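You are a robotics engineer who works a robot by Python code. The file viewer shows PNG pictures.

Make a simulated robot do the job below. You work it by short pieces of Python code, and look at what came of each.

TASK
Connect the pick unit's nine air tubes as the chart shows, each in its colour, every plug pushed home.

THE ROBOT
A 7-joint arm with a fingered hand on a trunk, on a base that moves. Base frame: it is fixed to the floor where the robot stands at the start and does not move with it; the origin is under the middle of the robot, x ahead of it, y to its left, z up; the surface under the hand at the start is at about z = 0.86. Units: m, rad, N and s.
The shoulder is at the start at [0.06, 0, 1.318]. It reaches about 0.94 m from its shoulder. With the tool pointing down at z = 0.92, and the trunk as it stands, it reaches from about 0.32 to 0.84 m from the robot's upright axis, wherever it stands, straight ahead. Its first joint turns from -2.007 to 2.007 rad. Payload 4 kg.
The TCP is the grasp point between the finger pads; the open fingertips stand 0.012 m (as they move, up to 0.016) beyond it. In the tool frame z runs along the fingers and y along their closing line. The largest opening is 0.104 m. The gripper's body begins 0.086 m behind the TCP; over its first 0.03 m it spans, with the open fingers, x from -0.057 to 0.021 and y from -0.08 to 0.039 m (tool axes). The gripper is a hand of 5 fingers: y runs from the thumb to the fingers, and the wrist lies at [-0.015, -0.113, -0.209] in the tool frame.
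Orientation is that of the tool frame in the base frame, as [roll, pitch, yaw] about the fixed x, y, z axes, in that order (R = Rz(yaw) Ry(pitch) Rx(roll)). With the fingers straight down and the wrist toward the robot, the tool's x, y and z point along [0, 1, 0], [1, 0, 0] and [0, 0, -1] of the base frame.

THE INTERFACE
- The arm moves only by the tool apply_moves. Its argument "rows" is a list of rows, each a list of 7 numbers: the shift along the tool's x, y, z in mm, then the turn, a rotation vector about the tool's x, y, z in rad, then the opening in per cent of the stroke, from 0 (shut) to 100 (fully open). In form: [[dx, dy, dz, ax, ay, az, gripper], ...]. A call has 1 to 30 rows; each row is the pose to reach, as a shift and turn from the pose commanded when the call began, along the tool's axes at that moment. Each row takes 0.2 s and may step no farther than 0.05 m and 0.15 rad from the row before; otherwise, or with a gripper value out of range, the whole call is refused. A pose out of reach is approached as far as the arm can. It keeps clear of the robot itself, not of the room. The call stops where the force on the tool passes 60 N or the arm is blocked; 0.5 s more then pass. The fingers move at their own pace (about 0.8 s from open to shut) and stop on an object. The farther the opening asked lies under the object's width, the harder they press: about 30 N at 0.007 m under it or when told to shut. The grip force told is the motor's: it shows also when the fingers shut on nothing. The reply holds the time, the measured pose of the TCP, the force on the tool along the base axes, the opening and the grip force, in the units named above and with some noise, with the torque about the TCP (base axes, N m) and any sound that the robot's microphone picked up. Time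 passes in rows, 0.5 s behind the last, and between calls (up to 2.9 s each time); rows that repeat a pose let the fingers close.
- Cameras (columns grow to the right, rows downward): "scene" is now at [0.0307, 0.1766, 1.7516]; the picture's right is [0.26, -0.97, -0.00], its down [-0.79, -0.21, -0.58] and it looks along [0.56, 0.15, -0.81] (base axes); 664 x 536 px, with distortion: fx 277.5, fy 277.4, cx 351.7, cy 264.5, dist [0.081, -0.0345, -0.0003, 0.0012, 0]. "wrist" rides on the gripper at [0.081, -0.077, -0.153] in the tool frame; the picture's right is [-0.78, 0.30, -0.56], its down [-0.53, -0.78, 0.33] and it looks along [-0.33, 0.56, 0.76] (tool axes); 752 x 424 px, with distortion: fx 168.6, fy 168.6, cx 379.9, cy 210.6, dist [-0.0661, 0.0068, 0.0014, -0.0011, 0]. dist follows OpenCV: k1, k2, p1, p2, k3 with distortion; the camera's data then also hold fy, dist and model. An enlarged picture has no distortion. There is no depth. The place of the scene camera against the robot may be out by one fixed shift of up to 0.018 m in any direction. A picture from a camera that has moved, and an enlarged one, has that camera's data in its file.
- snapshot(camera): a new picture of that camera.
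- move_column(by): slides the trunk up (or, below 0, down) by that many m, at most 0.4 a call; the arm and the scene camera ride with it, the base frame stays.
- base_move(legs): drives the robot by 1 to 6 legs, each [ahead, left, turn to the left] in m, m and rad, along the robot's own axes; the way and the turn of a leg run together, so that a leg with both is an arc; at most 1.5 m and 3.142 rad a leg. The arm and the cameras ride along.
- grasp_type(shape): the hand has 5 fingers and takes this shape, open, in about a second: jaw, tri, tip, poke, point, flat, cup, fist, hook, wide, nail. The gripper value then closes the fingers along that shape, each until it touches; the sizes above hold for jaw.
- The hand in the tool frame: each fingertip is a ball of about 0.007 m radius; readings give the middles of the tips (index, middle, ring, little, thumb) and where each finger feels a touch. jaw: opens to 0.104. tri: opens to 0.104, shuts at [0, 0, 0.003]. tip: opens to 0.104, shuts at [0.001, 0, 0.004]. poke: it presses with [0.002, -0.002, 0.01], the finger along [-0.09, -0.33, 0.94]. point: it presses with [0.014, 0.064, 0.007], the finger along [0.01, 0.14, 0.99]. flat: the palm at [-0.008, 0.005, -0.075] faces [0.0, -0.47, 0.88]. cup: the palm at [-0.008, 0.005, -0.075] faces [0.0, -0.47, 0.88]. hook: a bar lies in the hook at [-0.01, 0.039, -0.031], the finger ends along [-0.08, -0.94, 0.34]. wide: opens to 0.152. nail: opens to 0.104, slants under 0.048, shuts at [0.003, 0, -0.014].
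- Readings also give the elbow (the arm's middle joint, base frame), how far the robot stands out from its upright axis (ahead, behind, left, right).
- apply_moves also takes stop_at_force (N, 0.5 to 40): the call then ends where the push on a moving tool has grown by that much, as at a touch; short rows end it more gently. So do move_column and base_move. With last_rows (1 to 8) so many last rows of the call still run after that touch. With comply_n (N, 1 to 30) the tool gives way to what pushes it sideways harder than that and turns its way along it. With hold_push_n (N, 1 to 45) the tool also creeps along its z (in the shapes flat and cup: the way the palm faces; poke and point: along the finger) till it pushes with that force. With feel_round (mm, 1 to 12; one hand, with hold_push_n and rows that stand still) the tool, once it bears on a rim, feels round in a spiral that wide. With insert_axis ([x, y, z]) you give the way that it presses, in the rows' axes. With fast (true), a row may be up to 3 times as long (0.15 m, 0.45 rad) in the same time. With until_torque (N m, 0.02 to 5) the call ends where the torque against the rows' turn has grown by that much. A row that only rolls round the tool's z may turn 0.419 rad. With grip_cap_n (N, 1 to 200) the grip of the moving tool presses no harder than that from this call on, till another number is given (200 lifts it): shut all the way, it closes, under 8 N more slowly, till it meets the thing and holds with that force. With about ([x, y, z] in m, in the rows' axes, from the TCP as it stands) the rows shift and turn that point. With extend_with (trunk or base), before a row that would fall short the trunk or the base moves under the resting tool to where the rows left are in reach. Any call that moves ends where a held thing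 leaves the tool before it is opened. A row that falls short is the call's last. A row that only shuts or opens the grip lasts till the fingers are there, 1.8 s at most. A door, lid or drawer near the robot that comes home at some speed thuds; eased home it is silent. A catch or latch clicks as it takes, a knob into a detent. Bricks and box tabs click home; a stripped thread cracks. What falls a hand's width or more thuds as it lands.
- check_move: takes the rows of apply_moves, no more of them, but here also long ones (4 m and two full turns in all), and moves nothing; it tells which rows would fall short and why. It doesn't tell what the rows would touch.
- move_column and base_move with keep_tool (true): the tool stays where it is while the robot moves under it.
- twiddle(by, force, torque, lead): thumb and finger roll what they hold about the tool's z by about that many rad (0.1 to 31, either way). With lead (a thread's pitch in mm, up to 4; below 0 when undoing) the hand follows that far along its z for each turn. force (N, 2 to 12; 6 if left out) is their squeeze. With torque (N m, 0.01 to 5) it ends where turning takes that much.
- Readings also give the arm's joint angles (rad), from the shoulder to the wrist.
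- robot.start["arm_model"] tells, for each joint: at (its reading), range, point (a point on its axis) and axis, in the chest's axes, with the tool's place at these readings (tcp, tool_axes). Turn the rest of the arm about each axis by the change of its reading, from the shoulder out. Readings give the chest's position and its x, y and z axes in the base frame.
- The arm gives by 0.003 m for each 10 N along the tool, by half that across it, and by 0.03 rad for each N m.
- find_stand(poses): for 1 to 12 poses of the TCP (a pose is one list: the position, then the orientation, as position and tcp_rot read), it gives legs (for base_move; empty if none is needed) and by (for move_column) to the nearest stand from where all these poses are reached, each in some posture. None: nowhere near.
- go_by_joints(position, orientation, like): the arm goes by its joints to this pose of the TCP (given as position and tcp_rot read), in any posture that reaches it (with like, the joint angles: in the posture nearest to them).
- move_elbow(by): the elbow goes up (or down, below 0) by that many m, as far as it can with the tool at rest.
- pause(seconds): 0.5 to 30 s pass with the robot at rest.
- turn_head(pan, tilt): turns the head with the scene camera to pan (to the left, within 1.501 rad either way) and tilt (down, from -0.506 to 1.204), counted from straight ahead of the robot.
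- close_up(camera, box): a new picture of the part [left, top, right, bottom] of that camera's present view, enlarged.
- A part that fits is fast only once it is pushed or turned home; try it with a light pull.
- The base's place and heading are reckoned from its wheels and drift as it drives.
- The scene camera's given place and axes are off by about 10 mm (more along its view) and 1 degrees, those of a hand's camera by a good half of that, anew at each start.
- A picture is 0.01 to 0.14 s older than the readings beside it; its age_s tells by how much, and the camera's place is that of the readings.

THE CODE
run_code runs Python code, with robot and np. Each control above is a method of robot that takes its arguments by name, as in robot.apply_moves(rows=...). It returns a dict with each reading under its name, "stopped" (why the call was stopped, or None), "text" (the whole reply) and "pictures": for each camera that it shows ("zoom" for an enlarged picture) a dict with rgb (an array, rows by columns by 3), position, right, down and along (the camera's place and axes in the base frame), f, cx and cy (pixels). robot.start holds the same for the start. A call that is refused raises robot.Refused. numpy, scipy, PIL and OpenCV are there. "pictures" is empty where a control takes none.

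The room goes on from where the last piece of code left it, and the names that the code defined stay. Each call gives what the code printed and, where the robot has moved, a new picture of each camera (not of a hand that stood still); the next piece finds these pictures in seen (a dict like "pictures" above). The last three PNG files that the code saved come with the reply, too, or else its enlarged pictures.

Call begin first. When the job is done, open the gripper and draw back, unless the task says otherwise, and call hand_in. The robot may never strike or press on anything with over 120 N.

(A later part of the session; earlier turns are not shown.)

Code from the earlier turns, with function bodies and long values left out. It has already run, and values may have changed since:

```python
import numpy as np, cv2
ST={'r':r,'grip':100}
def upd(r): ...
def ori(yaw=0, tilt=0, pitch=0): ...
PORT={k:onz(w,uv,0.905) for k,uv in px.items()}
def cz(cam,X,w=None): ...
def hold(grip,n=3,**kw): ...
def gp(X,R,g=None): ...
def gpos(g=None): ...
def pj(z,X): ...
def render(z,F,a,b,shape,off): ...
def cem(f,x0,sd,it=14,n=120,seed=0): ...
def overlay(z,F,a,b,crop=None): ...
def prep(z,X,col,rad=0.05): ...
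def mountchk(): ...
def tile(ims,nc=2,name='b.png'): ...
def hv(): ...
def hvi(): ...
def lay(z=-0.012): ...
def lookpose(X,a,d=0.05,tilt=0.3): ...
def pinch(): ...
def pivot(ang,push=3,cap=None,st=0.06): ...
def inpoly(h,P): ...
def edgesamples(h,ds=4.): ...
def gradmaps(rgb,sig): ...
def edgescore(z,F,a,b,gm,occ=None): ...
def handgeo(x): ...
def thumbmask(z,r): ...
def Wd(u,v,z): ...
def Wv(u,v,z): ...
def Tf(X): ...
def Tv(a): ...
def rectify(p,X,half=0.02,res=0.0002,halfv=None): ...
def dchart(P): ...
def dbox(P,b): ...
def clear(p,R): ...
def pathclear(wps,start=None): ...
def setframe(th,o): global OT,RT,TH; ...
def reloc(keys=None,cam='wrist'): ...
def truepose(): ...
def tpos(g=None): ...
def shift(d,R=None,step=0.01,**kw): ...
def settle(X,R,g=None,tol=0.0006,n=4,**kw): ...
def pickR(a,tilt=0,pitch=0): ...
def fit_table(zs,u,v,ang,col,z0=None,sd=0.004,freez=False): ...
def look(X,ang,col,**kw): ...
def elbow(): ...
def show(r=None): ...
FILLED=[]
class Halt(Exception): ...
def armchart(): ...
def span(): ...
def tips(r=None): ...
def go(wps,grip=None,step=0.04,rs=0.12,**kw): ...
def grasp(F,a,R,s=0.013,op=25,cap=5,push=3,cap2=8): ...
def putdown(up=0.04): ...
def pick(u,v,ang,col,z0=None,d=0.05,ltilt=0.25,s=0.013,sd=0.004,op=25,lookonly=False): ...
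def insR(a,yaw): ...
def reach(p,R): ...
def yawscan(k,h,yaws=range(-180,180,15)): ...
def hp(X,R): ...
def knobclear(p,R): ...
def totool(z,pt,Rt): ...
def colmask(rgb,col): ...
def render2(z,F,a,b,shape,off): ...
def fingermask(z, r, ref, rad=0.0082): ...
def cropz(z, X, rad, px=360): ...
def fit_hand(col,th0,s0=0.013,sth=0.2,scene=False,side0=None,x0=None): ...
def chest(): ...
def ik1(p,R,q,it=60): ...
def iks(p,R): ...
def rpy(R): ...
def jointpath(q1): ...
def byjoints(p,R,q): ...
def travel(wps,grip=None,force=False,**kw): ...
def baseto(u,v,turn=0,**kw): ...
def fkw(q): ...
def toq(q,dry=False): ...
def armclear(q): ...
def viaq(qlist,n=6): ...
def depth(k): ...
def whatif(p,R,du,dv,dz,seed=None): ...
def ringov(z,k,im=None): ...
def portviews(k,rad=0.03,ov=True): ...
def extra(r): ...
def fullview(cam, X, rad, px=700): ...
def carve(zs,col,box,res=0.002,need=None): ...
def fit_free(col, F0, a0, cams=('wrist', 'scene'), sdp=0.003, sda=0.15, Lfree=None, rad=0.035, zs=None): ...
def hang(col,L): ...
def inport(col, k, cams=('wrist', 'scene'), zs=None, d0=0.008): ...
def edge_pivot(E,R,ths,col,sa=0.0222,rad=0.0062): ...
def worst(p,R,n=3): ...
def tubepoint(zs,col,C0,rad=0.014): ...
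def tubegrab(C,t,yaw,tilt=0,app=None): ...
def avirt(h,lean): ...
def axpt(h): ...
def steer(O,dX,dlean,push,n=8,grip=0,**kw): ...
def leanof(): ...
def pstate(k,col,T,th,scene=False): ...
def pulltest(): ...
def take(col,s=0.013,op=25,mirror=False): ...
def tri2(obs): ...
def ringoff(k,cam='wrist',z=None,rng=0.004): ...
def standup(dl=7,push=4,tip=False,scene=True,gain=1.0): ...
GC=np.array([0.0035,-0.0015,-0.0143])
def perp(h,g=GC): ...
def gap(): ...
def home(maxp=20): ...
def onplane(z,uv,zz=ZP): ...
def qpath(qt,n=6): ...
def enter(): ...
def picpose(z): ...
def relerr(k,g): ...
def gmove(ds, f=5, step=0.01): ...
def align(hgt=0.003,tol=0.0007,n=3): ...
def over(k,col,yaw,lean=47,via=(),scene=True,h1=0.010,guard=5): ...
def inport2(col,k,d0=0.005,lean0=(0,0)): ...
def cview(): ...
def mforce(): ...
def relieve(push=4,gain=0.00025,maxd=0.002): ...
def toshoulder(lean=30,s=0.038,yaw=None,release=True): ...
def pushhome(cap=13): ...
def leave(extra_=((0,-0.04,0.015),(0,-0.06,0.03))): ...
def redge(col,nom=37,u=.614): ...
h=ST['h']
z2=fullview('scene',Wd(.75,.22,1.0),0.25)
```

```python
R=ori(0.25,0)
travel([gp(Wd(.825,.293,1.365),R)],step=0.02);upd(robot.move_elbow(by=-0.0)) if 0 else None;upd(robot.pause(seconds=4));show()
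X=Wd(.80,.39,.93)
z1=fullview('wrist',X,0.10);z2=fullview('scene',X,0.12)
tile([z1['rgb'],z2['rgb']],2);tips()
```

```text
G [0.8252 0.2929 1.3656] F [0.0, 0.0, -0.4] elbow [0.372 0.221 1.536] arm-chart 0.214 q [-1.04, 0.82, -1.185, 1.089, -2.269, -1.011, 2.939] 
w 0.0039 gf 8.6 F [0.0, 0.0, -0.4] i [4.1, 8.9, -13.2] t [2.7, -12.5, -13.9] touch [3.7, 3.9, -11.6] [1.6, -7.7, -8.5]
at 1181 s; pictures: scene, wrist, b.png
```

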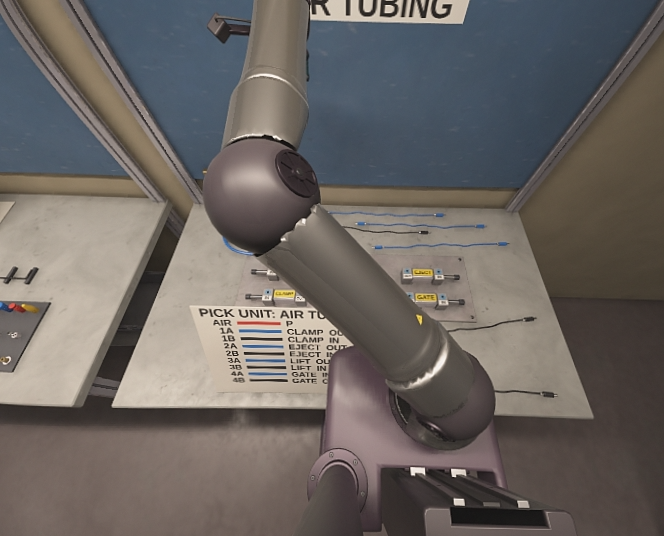

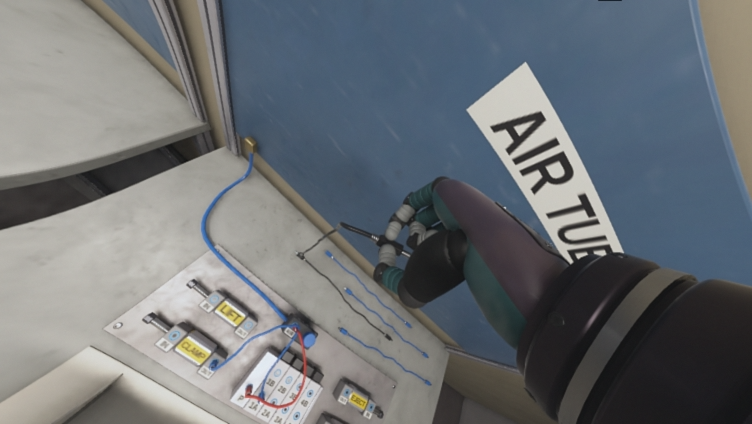

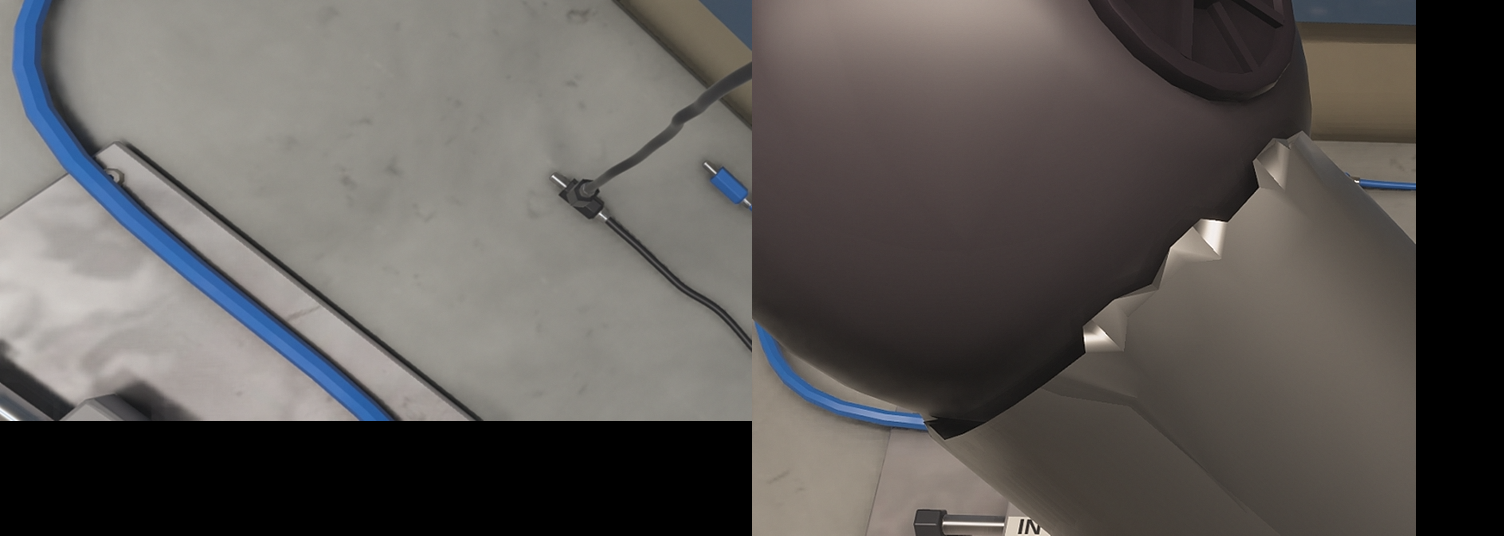

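```python
P=onplane(z1,(582,193),0.915);G=Tf(gpos());print(P,G)
G0=np.array([.80,.385,0])-[P[0]-G[0],P[1]-G[1],0];print(G0)
travel([gp(Wd(G0[0],G0[1],1.365),R)],step=0.01);upd(robot.pause(seconds=3))
travel([gp(Wd(G0[0],G0[1],1.328),R)],step=0.008)
travel([gp(Wd(G0[0]-.03,G0[1]-.012,1.30),R),gp(Wd(.715,.29,1.21),R),gp(Wd(.68,.20,1.14),R)],step=0.012);span();show()
upd(robot.move_elbow(by=0.15));show()
z2=fullview('scene',Wd(.72,.27,.95),0.2);z1=fullview('wrist',Wd(.78,.35,.88),0.10)
tile([z1['rgb'],z2['rgb']],2)
```

```text
[0.8539 0.3264 0.915 ] [0.8252 0.2929 1.3656]
[0.7713 0.3515 0.    ]
G [0.6784 0.2    1.138 ] F [0.8, 0.5, -0.9] elbow [0.318 0.209 1.567] arm-chart 0.198 q [-1.218, 0.693, -0.97, 2.035, -1.504, -0.363, 1.951] 
G [0.6798 0.199  1.1378] F [0.5, -0.6, -0.2] elbow [0.352 0.13  1.603] arm-chart 0.198 q [-0.869, 0.511, -0.51, 2.035, -1.712, -0.093, 1.993]
at 1198 s; pictures: scene, wrist, b.png
```

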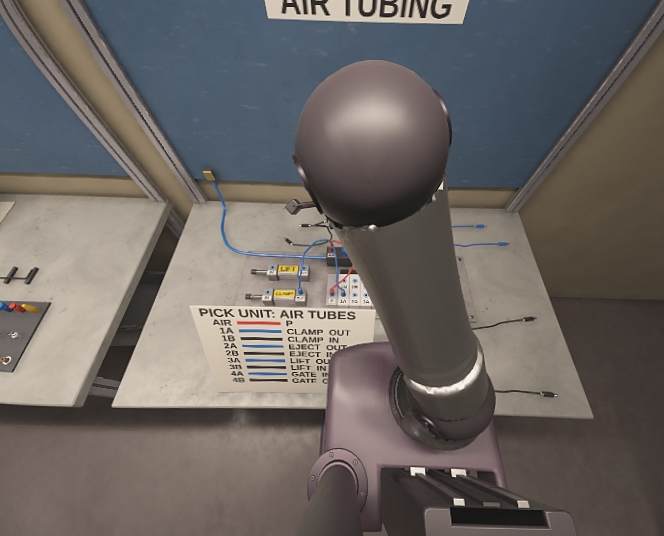

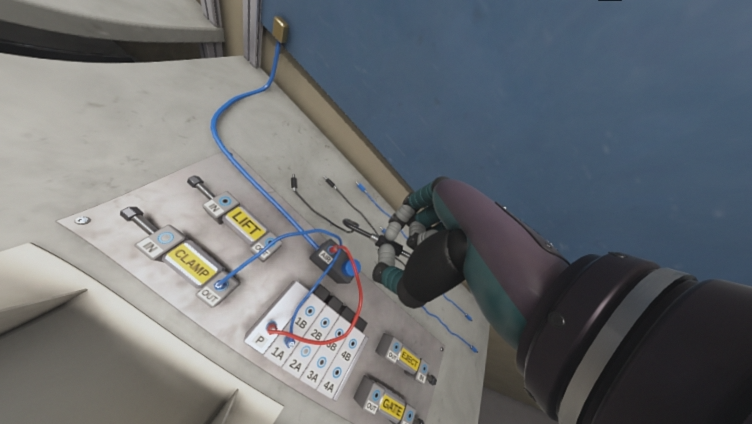

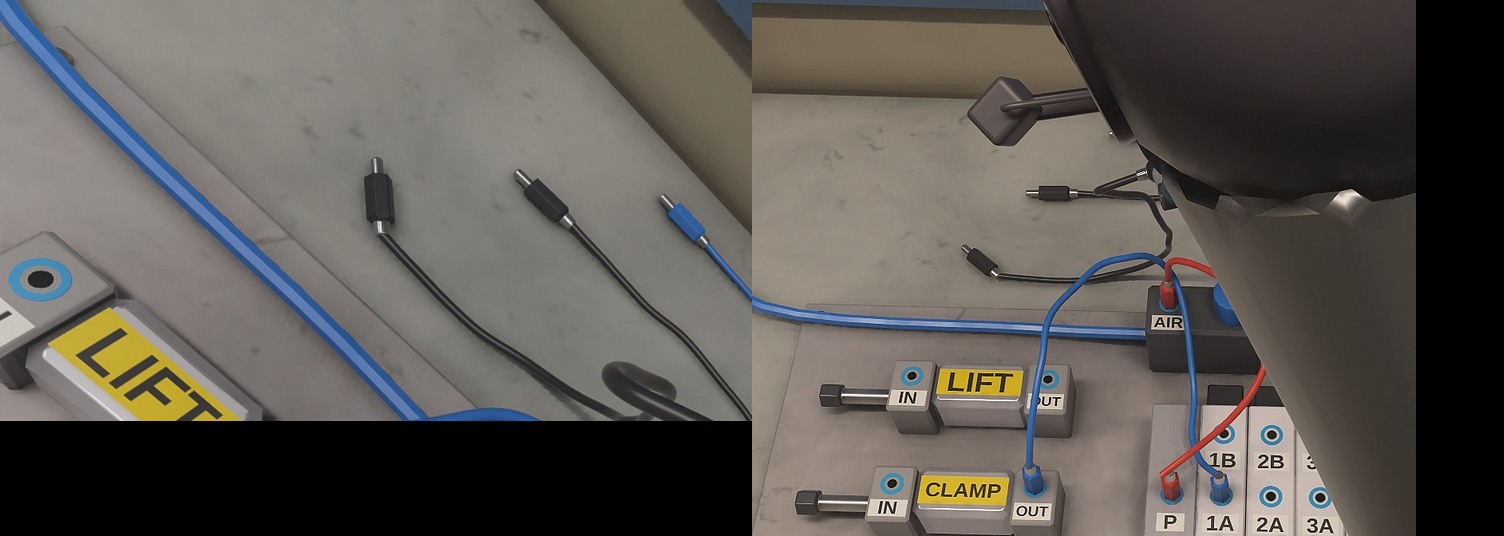

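```python
travel([gp(Wd(.66,.34,1.15),ori(0.5,0)),gp(Wd(.62,.43,1.08),ori(1.1,0)),gp(Wd(.59,.41,1.0),ori(1.57,0))],step=0.015,stop_at_force=4);span();show()
z2=fullview('scene',Wd(.66,.36,.95),0.2)
tile([hvi(),z2['rgb']],2)
```

```text
G [0.591  0.4109 1.0002] F [-0.3, -0.8, -0.4] elbow [0.458 0.194 1.494] arm-chart 0.130 q [-0.73, 0.976, -0.066, 1.623, -1.696, -0.538, 0.981]
at 1214 s; pictures: scene, wrist, b.png
```

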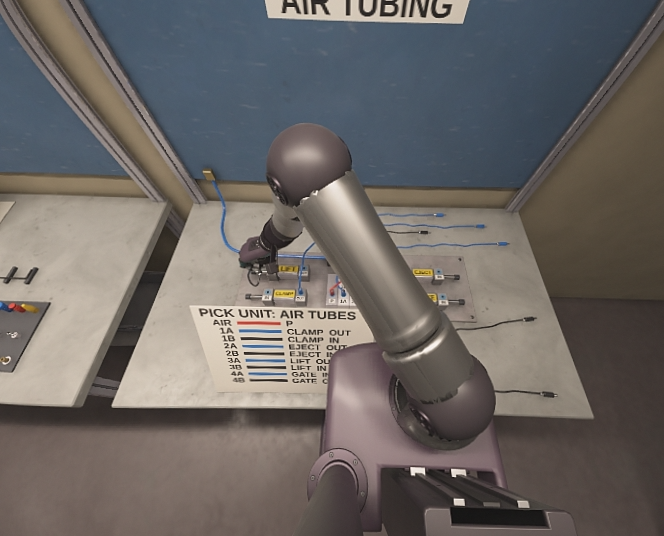

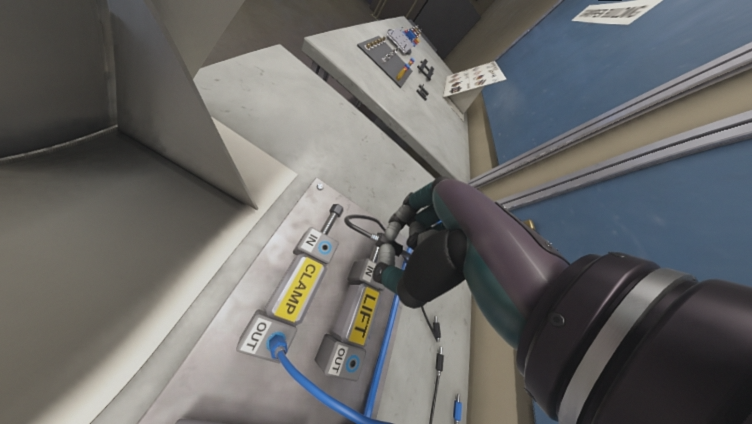

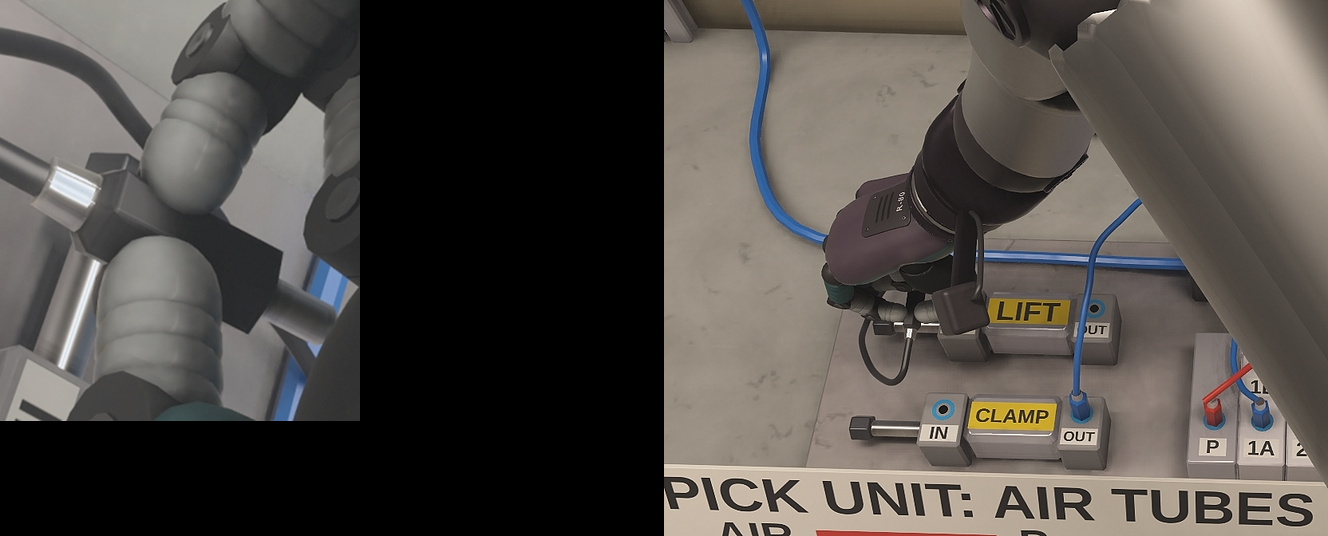

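```python
R=ori(np.pi/2,0)
travel([gp(Wd(.585,.402,.945),R)],step=0.01,stop_at_force=4);span();show()
h=fit_hand('black',1.75,s0=.017,scene=True);ST['h']=h;print(np.round(perp(h),4));tips()
off,scr=ringoff('CI')
tile(h['ims']+portviews('CI',rad=0.045),4)
```

```text
G [0.584  0.4013 0.9445] F [-0.2, 0.4, 0.0] elbow [0.482 0.198 1.458] arm-chart 0.105 q [-0.689, 1.096, -0.016, 1.604, -1.557, -0.494, 0.789] 
hand fit: s 16.6 theta 89.2 side 4.7 roll 37.7 off [0.1 0.1 3.9] tip [-25.4  -1.   -9.4] score 489 spread 7.9mm [0.6 0.2]
[ 0.0045  0.0169 -0.0018]
w 0.0031 gf 8.2 F [-0.2, 0.4, 0.0] i [3.5, 6.7, -13.1] t [2.7, -13.4, -14.3] touch [2.8, 2.9, -10.7] [2.0, -8.4, -8.0] 
ring CI wrist off mm -0.5 -1.7 score 76.7
at 1217 s; pictures: scene, wrist, b.png
```

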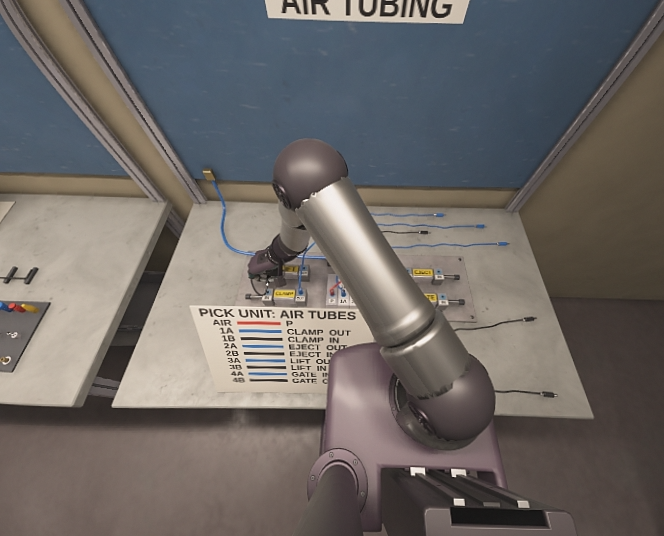

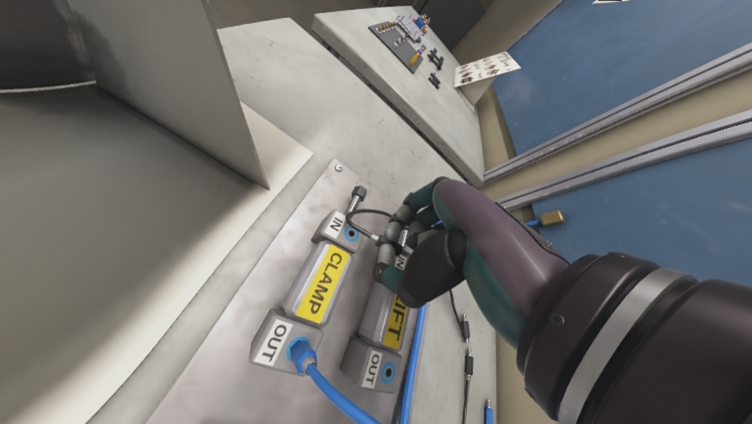

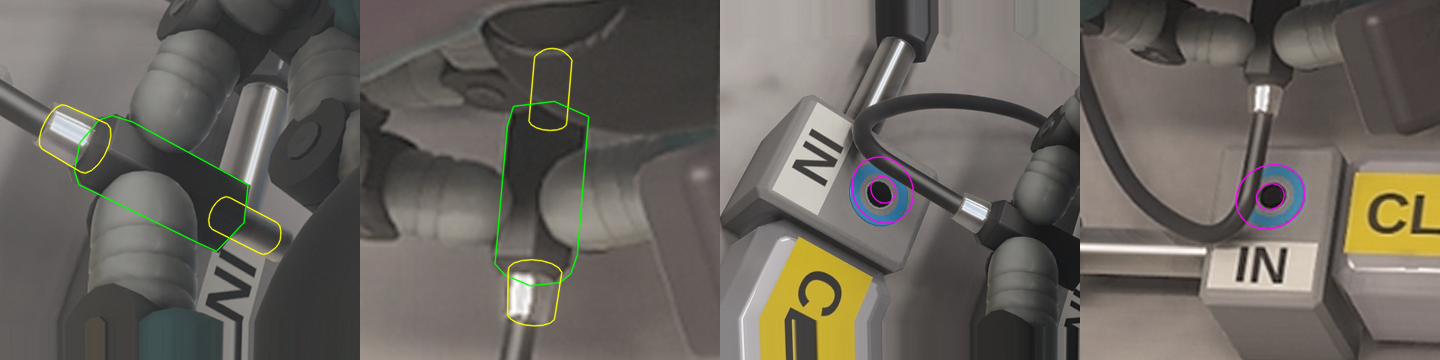

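```python
E=Wd(.5675,.402,.9145)+off
ims=edge_pivot(E,R,[35],'black',sa=.0298,rad=.004);show()
h=fit_hand('black',np.radians(58),s0=.019,scene=True);ST['h']=h;print(np.round(perp(h),4),gap())
tile(h['ims']+portviews('CI',ov=False,rad=0.04),4)
```

```text
w 0.0032 gf 8.3 F [3.7, 3.3, 3.0] i [3.2, 7.8, -12.3] t [3.0, -12.0, -16.4] touch [4.1, 4.1, -9.8] [4.0, -7.5, -9.3] 
edge in tool [13.6  1.4 -6.3] aim [10.8  0.  -8.5]
hand fit: s 13.6 theta 27.1 side -4.3 roll 5.5 off [3.3 0.1 1.7] tip [-5.2 -3.9 10.1] score -9 spread 1.0mm 
G [0.5816 0.4035 0.9121] F [3.7, 3.3, 3.0] elbow [0.496 0.203 1.43 ] arm-chart 0.094 q [-0.677, 1.182, 0.009, 1.566, -1.47, -0.476, 0.679] 
hand fit: s 21.1 theta 48.8 side -3.1 roll 0.8 off [ 3.6 -0.4  4.1] tip [-18.1  -4.3  11.5] score 118 spread 3.9mm [1.3 0.2]
[ 0.0052  0.0214 -0.001 ] 20.221028658305194
at 1224 s; pictures: scene, wrist, b.png
```

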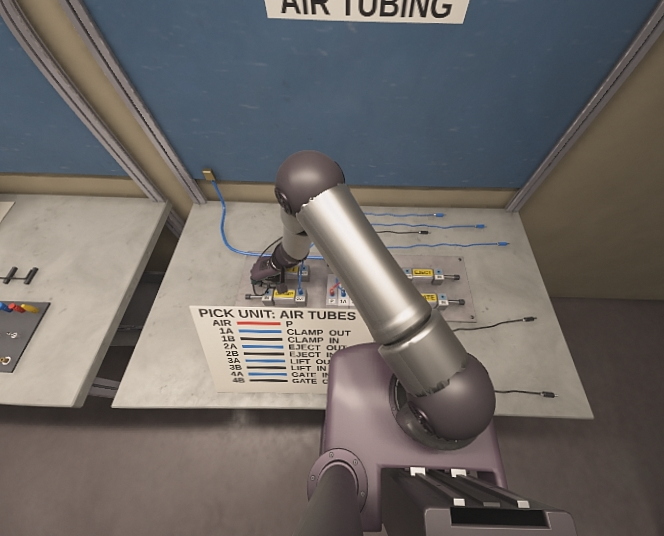

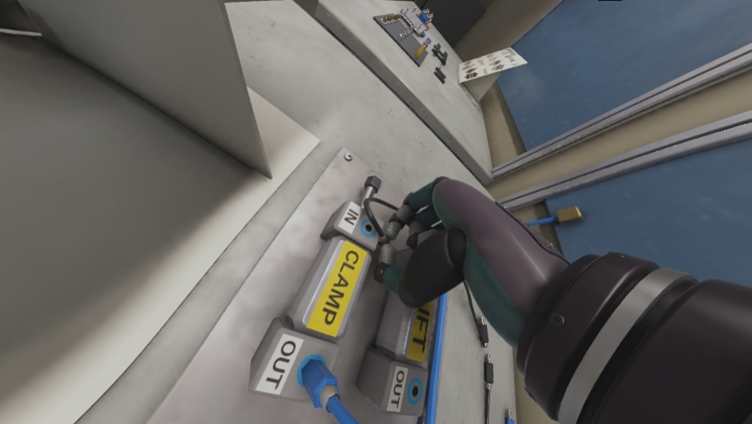

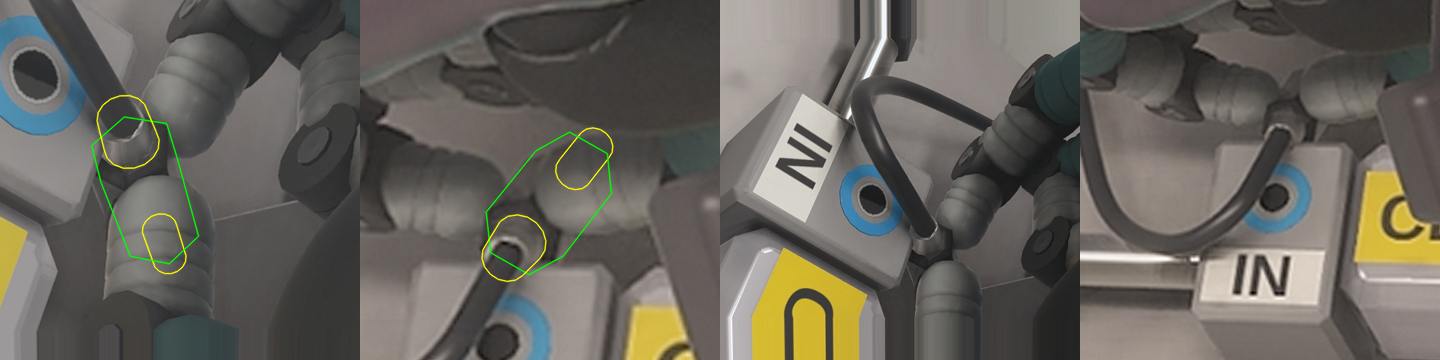

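```python
shift(Wv(0.005,0.001,0),step=0.002);tips()
shift(Wv(0.002,0,0.035),step=0.01);tips();print(gap())
h=fit_hand('black',np.radians(60),s0=.020,scene=True);ST['h']=h;print(np.round(perp(h),4),gap())
tile(h['ims']+[hvi()],4)
```

```text
w 0.0031 gf 3.5 F [1.0, -0.1, 1.7] i [3.2, 7.8, -12.3] t [3.0, -12.0, -16.4] touch [4.7, 3.1, -10.3] [6.4, -9.4, -8.9] 
STOPPED stopped in row 4: the held thing left the tool; the commanded pose is now the measured one
w 0.0 gf 5.4 F [0.2, -0.6, 0.4] i [5.0, 2.3, -15.4] t [3.2, -9.5, -15.9] touch None None 
11.946966142079754
hand fit: s 22.3 theta 36.7 side 0.1 roll -6.3 off [ 0.7 -0.   0.5] tip [-15.8  -3.6  12.3] score 12 spread 1.3mm [-0.2  0.6]
[ 0.0005  0.0209 -0.0021] 11.946966142079754
at 1226 s; pictures: scene, wrist, b.png
```

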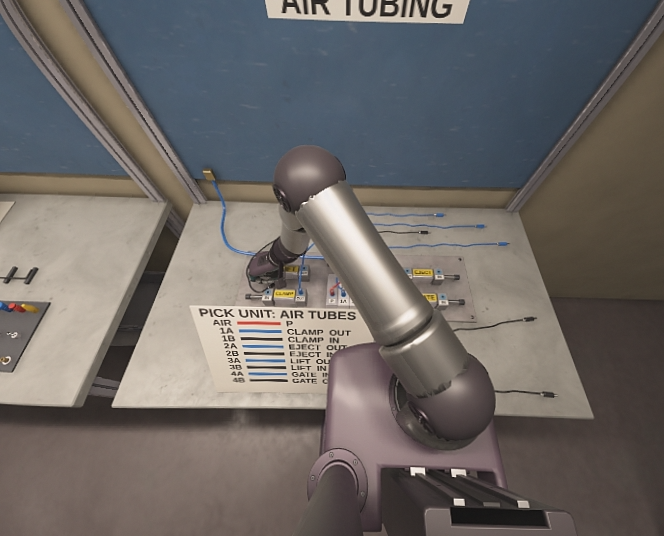

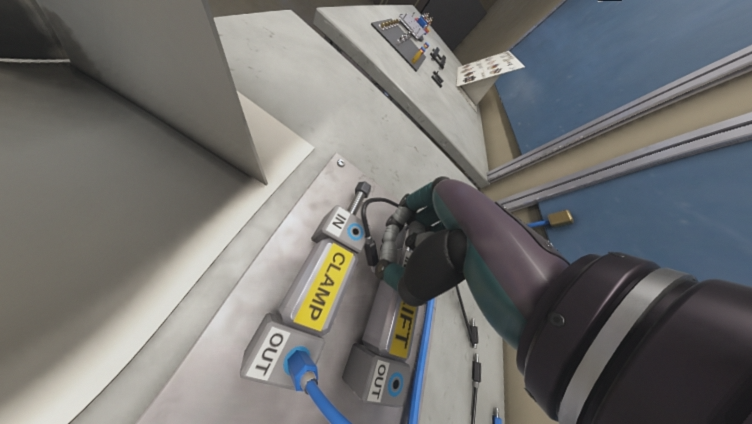

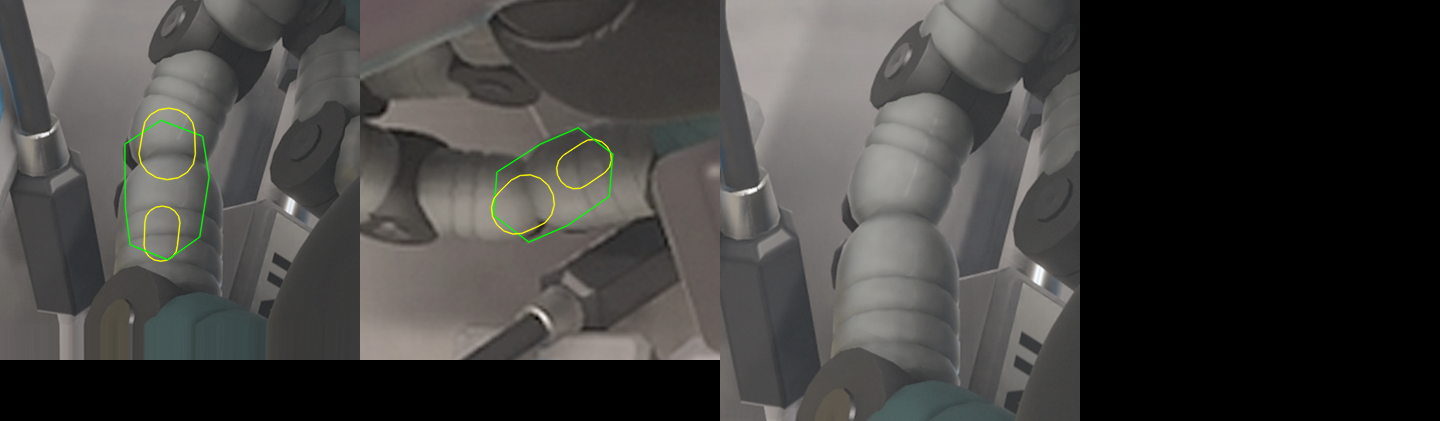

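```python
gmove([(0.003,0,0.02)],f=3);hold(25,3);upd(robot.pause(seconds=1))
X=Wd(.58,.39,.905)
z1=fullview('wrist',X,0.04);z2=fullview('scene',X,0.06)
tile([z1['rgb'],z2['rgb']],2);show()
```

```text
G [0.5883 0.4048 0.9496] F [-0.5, -0.5, 0.3] elbow [0.481 0.2   1.459] arm-chart 0.110 q [-0.695, 1.093, -0.026, 1.59, -1.59, -0.508, 0.824]
at 1230 s; pictures: scene, wrist, b.png
```

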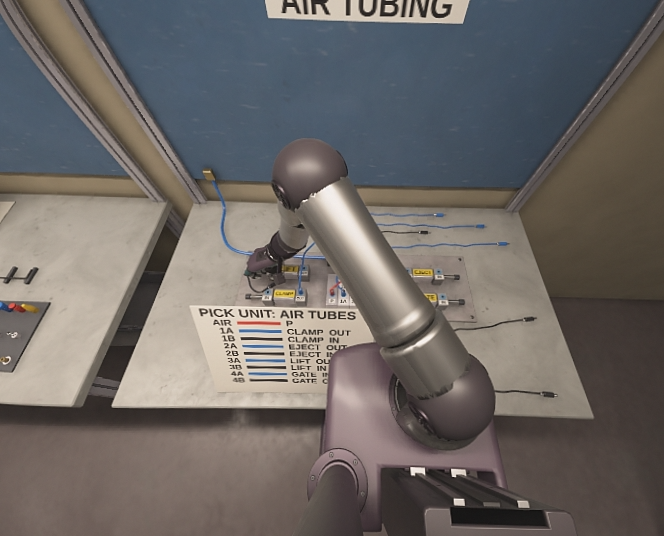

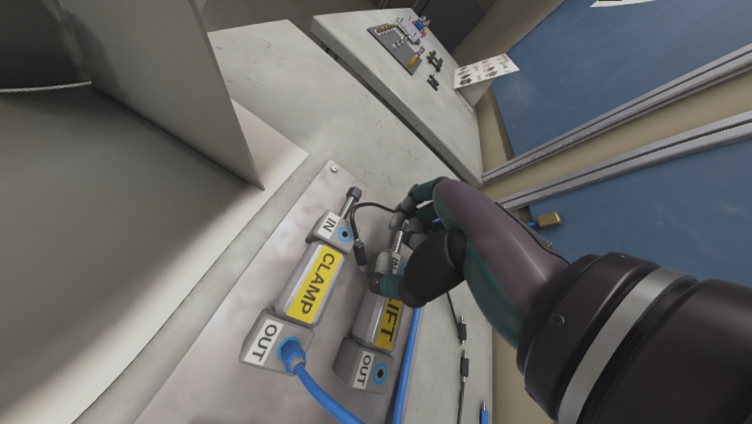

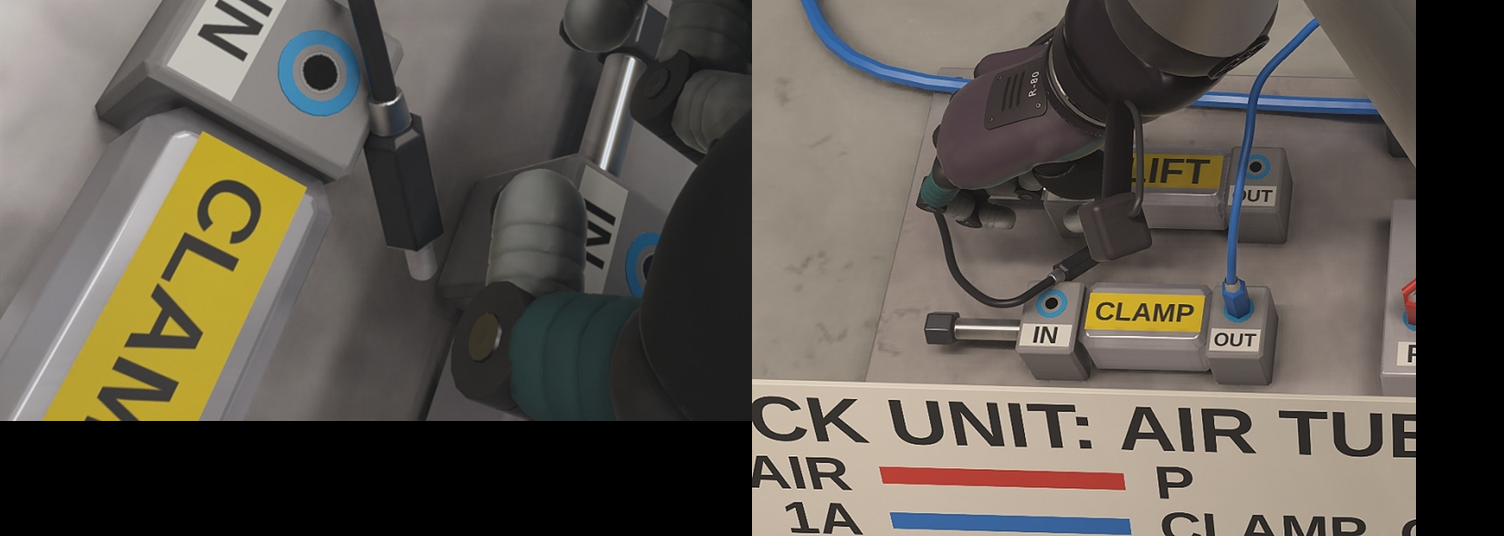

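```python
travel([gp(Wd(.605,.40,.965),ori(np.radians(65),0.3))],step=0.01,stop_at_force=3);upd(robot.pause(seconds=1));show()
a0=Wv(0.6,-0.7,-0.35);a0/=np.linalg.norm(a0)
f=fit_free('black',Wd(.583,.372,.908),a0,sdp=0.004,sda=0.2);print(Tf(f['Fw']),Tv(f['aw']),Tv(f['bw']))
tile(f['ims'],2)
```

```text
G [0.6058 0.3994 0.9642] F [-0.1, -0.1, 0.2] elbow [0.496 0.179 1.461] arm-chart 0.127 q [-0.614, 1.087, -0.01, 1.597, -1.51, -0.538, 1.213] 
free fit: tip [0.5999 0.3829 0.8947] axis [ 0.73 -0.44 -0.52] Lfree 59.7 score 970 spread 0.2
[0.5911 0.3882 0.9009] [ 0.7332 -0.4432 -0.5158] [ 0.0589 -0.7142  0.6975]
at 1232 s; pictures: scene, wrist, b.png
```

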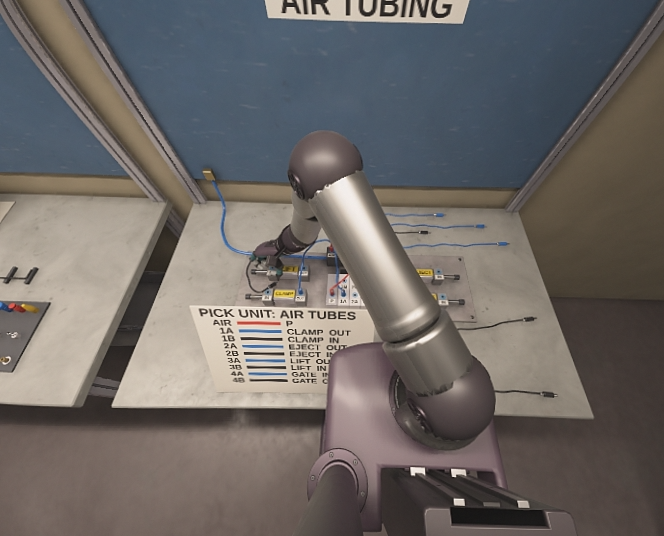

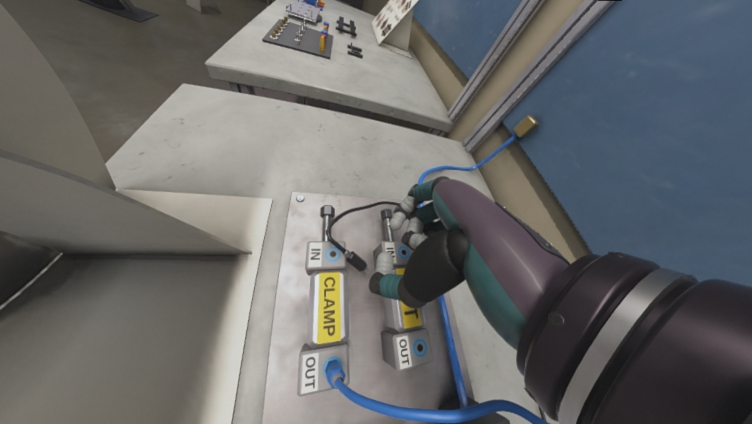

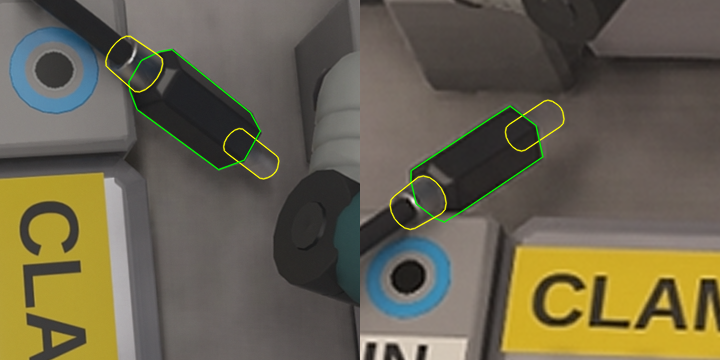

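```python
def Rflat(aw,y,th):
    y=y-aw*(y@aw);y/=np.linalg.norm(y);a=np.array([-np.sin(th),0,np.cos(th)]);e=np.array([0,1.,0])
    return np.array([aw,y,np.cross(aw,y)]).T@np.array([a,e,np.cross(a,e)])
cw=np.cross(f['aw'],f['bw']);ns=[np.cos(t)*f['bw']+np.sin(t)*cw for t in np.radians(np.arange(30,390,60))]
yw=max(ns,key=lambda n:n@Wv(.28,.89,-.35));print(Tv(yw))
X=f['Fw']-0.013*f['aw']
for th in (45,50,55,60,65):
    R=Rflat(f['aw'],yw,np.radians(th));p,_=gp(X,R,GC);q,e=ik1(p,R,ST['r']['joint angles']);print(th,Tv(R[:,2]).round(2),clear(p,R),worst(p,R),q.round(2),armclear(q)[1])
```

```text
[ 0.2877  0.8894 -0.3553]
45 [ 0.08 -0.39 -0.92] {'chart': 0.026, 'wall': 0.328, 'table': 0.029, 'unit': 0.003, 'plugs': 0.047} [(6, 1, 0.0027), (10, 12, 0.0031), (6, 6, 0.0047)] [-1.03  1.17 -0.23  1.52 -2.36 -0.19  2.02] 0.051
50 [-0.   -0.37 -0.93] {'chart': 0.031, 'wall': 0.321, 'table': 0.029, 'unit': 0.0, 'plugs': 0.047} [(10, 12, 0.0004), (6, 1, 0.0027), (10, 9, 0.0036)] [-0.97  1.17 -0.18  1.49 -2.38 -0.25  2.03] 0.066
55 [-0.08 -0.35 -0.93] {'chart': 0.038, 'wall': 0.315, 'table': 0.029, 'unit': -0.002, 'plugs': 0.047} [(10, 12, -0.0024), (10, 9, 0.0019), (6, 1, 0.0028)] [-0.9   1.17 -0.14  1.46 -2.39 -0.31  2.04] 0.081
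60 [-0.17 -0.32 -0.93] {'chart': 0.046, 'wall': 0.31, 'table': 0.029, 'unit': -0.005, 'plugs': 0.047} [(10, 12, -0.0051), (10, 9, 0.0003), (6, 1, 0.0028)] [-0.84  1.19 -0.1   1.43 -2.39 -0.38  2.05] 0.095
65 [-0.25 -0.29 -0.92] {'chart': 0.056, 'wall': 0.3, 'table': 0.029, 'unit': -0.008, 'plugs': 0.047} [(10, 12, -0.0079), (10, 9, -0.0012), (10, 15, 0.0)] [-0.8   1.2  -0.08  1.4  -2.37 -0.45  2.05] 0.106
at 1232 s; pictures: none, as the robot has not moved
```

```python
R=Rflat(f['aw'],yw,np.radians(45));X=f['Fw']-0.0135*f['aw']
travel([gp(X-R[:,2]*0.045+Wv(0.005,0,0),R,GC),gp(X-R[:,2]*0.012,R,GC)],grip=25,step=0.008,stop_at_force=3);upd(robot.pause(seconds=0.5));show()
f=fit_free('black',f['Fw'],f['aw'],sdp=0.002,sda=0.08);print(np.round(perp(f),4),np.degrees(np.arctan2(-f['a'][0],f['a'][2])),f['a'][1])
tile(f['ims']+[hvi()],3)
```

```text
Traceback (most recent call last):
  File "code202", line 3, in <module>
    travel([gp(X-R[:,2]*0.045+Wv(0.005,0,0),R,GC),gp(X-R[:,2]*0.012,R,GC)],grip=25,step=0.008,stop_at_force=3);upd(robot.pause(seconds=0.5));show()
    ~~~~~~^^^^^^^^^^^^^^^^^^^^^^^^^^^^^^^^^^^^^^^^^^^^^^^^^^^^^^^^^^^^^^^^^^^^^^^^^^^^^^^^^^^^^^^^^^^^^^^^^^^^
Halt: path not clear {'chart': 0.005, 'wall': 0.284, 'table': 0.04, 'unit': 0.007, 'plugs': 0.052}
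at 1232 s; pictures: scene, wrist
```

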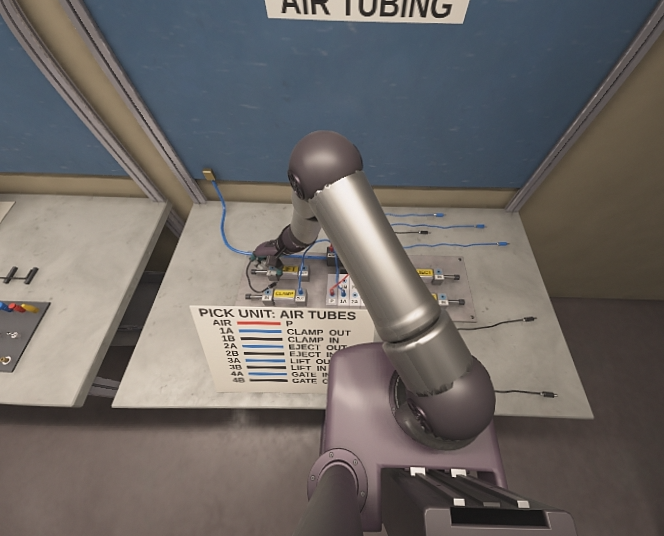

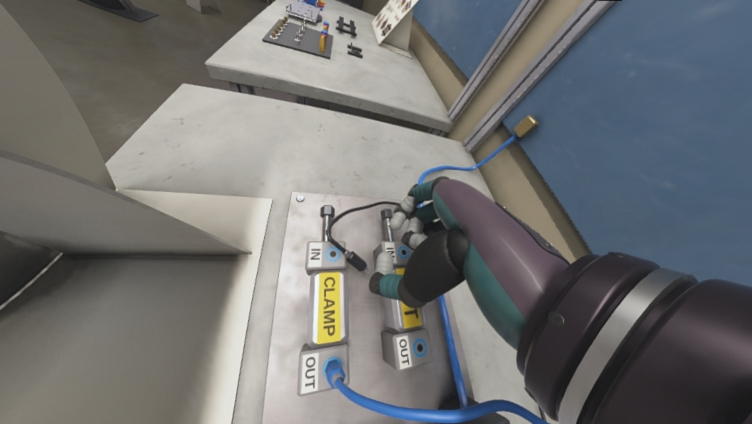

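```python
R=Rflat(f['aw'],yw,np.radians(48));R1=Rflat(f['aw'],yw,np.radians(62))
wps=[gp(X+Wv(0.008,0.012,0.04),R1,GC),gp(X+Wv(0.002,0.004,0.012),R,GC)];print(pathclear(wps))
travel(wps,grip=25,step=0.008,stop_at_force=3);upd(robot.pause(seconds=0.5));show()
f=fit_free('black',f['Fw'],f['aw'],sdp=0.002,sda=0.08);print(np.round(perp(f),4),np.degrees(np.arctan2(-f['a'][0],f['a'][2])),f['a'][1])
tile(f['ims']+[hvi()],3)
```

```text
{'chart': 0.024, 'wall': 0.282, 'table': 0.041, 'unit': 0.009, 'plugs': 0.052}
G [0.583  0.4009 0.9214] F [-0.5, 0.7, 0.4] elbow [0.396 0.281 1.439] arm-chart 0.065 q [-1.07, 1.154, -0.304, 1.501, -2.199, -0.307, 1.922] 
free fit: tip [0.5935 0.3849 0.9047] axis [ 0.78 -0.58 -0.23] Lfree 21.9 score 220 spread 2.4
[ 0.0127  0.0095 -0.0012] 62.705335336665065 -0.2119165056805961
at 1237 s; pictures: scene, wrist, b.png
```

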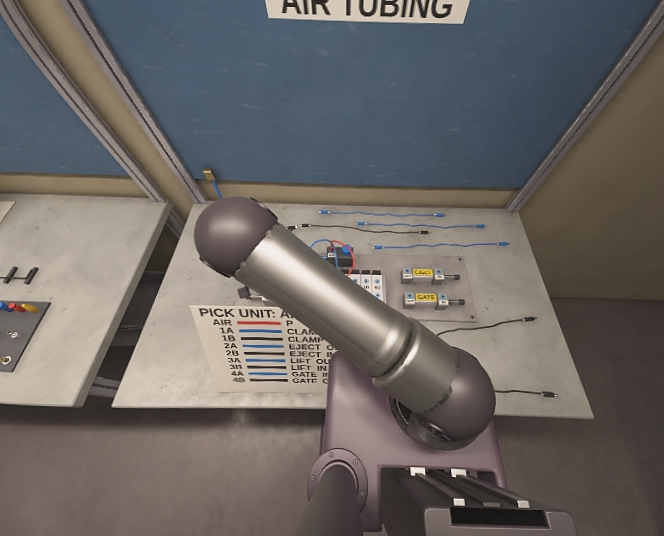

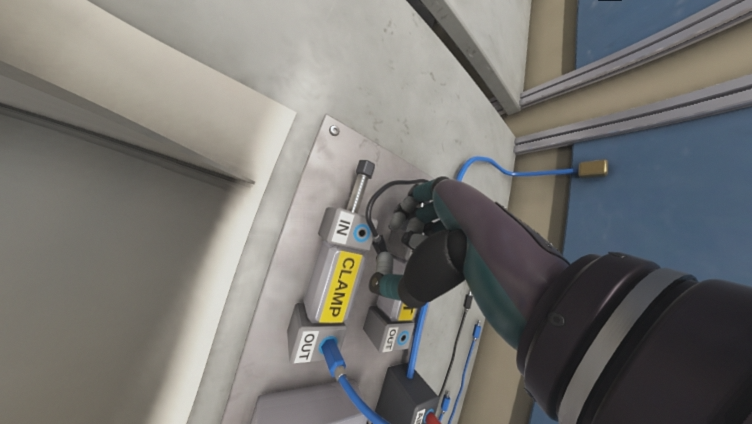

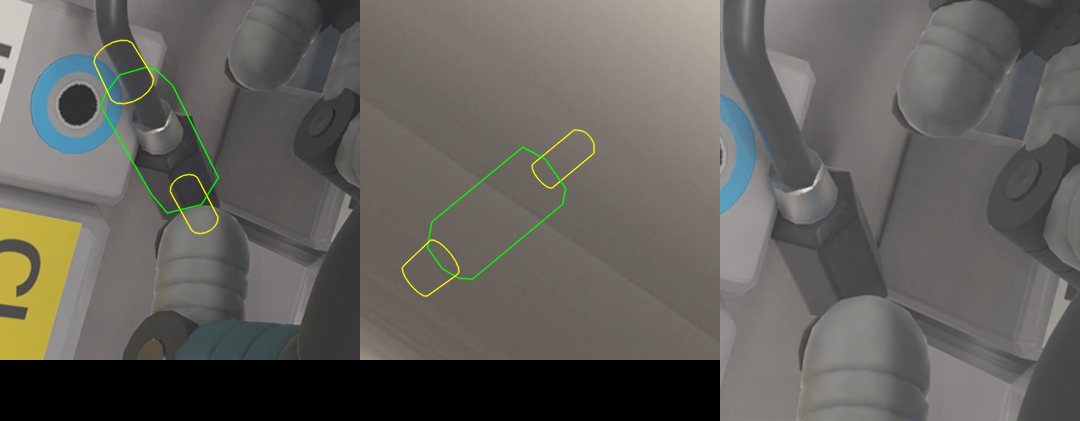

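```python
Fo=Wd(.5911,.3882,.9009);ao=Wv(.7332,-.4432,-.5158);bo=Wv(.0589,-.7142,.6975)
ctr=Fo-0.01*ao;z=cropz(cz('wrist',ctr),ctr,0.035)
f2=fit_free('black',Fo,ao,cams=('wrist',),sdp=0.0012,sda=0.05);print(Tf(f2['Fw']),np.round(perp(f2),4))
tile([overlay(z,Fo,ao,bo)]+f2['ims'],3)
```

```text
free fit: tip [0.6003 0.3839 0.8928] axis [ 0.73 -0.43 -0.53] Lfree 13.4 score 292 spread 0.5
[0.5916 0.3891 0.8991] [ 0.0121  0.023  -0.001 ]
at 1237 s; pictures: b.png
```

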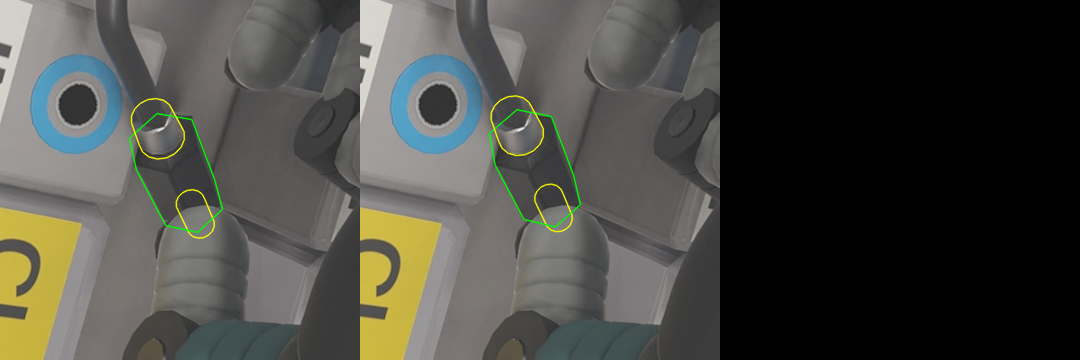

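```python
Fm=(Fo+f2['Fw'])/2;X=Fm-0.0135*ao;n_=np.array([np.cos(np.radians(48)),0,np.sin(np.radians(48))])
settle(X,R,g=GC+0.0007*n_,stop_at_force=3,n=3);print(Tv(mforce()).round(1))
f3=fit_free('black',Fm,ao,cams=('wrist',),sdp=0.0008,sda=0.04);pp=perp(f3);print(np.round(pp,4));ims=f3['ims']
if abs(pp[0]-0.0005)<0.0015:
    r=hold(0,3,grip_cap_n=8);r=hold(0,3);tips();print(gap())
    h=fit_hand('black',np.radians(48),s0=.0135);ST['h']=h;print(np.round(perp(h),4));ims.append(h['im'])
tile(ims+[hvi()],3)
```

```text
[ 1.2 -0.4  1.4]
free fit: tip [0.5996 0.3828 0.8922] axis [ 0.73 -0.44 -0.52] Lfree 13.5 score 312 spread 0.2
[ 0.0015  0.0144 -0.0004]
w 0.0073 gf 3.7 F [0.3, 0.2, -0.7] i [3.7, 9.7, -13.0] t [2.4, -12.5, -15.6] touch [2.2, 4.7, -13.3] [3.6, -7.3, -14.6] 
22.38950647066612
hand fit: s 14.1 theta 46.2 side -1.5 roll 1.4 off [0.9 0.  0.9] tip [-14.9  -2.1   4.6] score 247 spread 0.1mm 
[0.0009 0.0144 0.0001]
at 1242 s; pictures: scene, wrist, b.png
```

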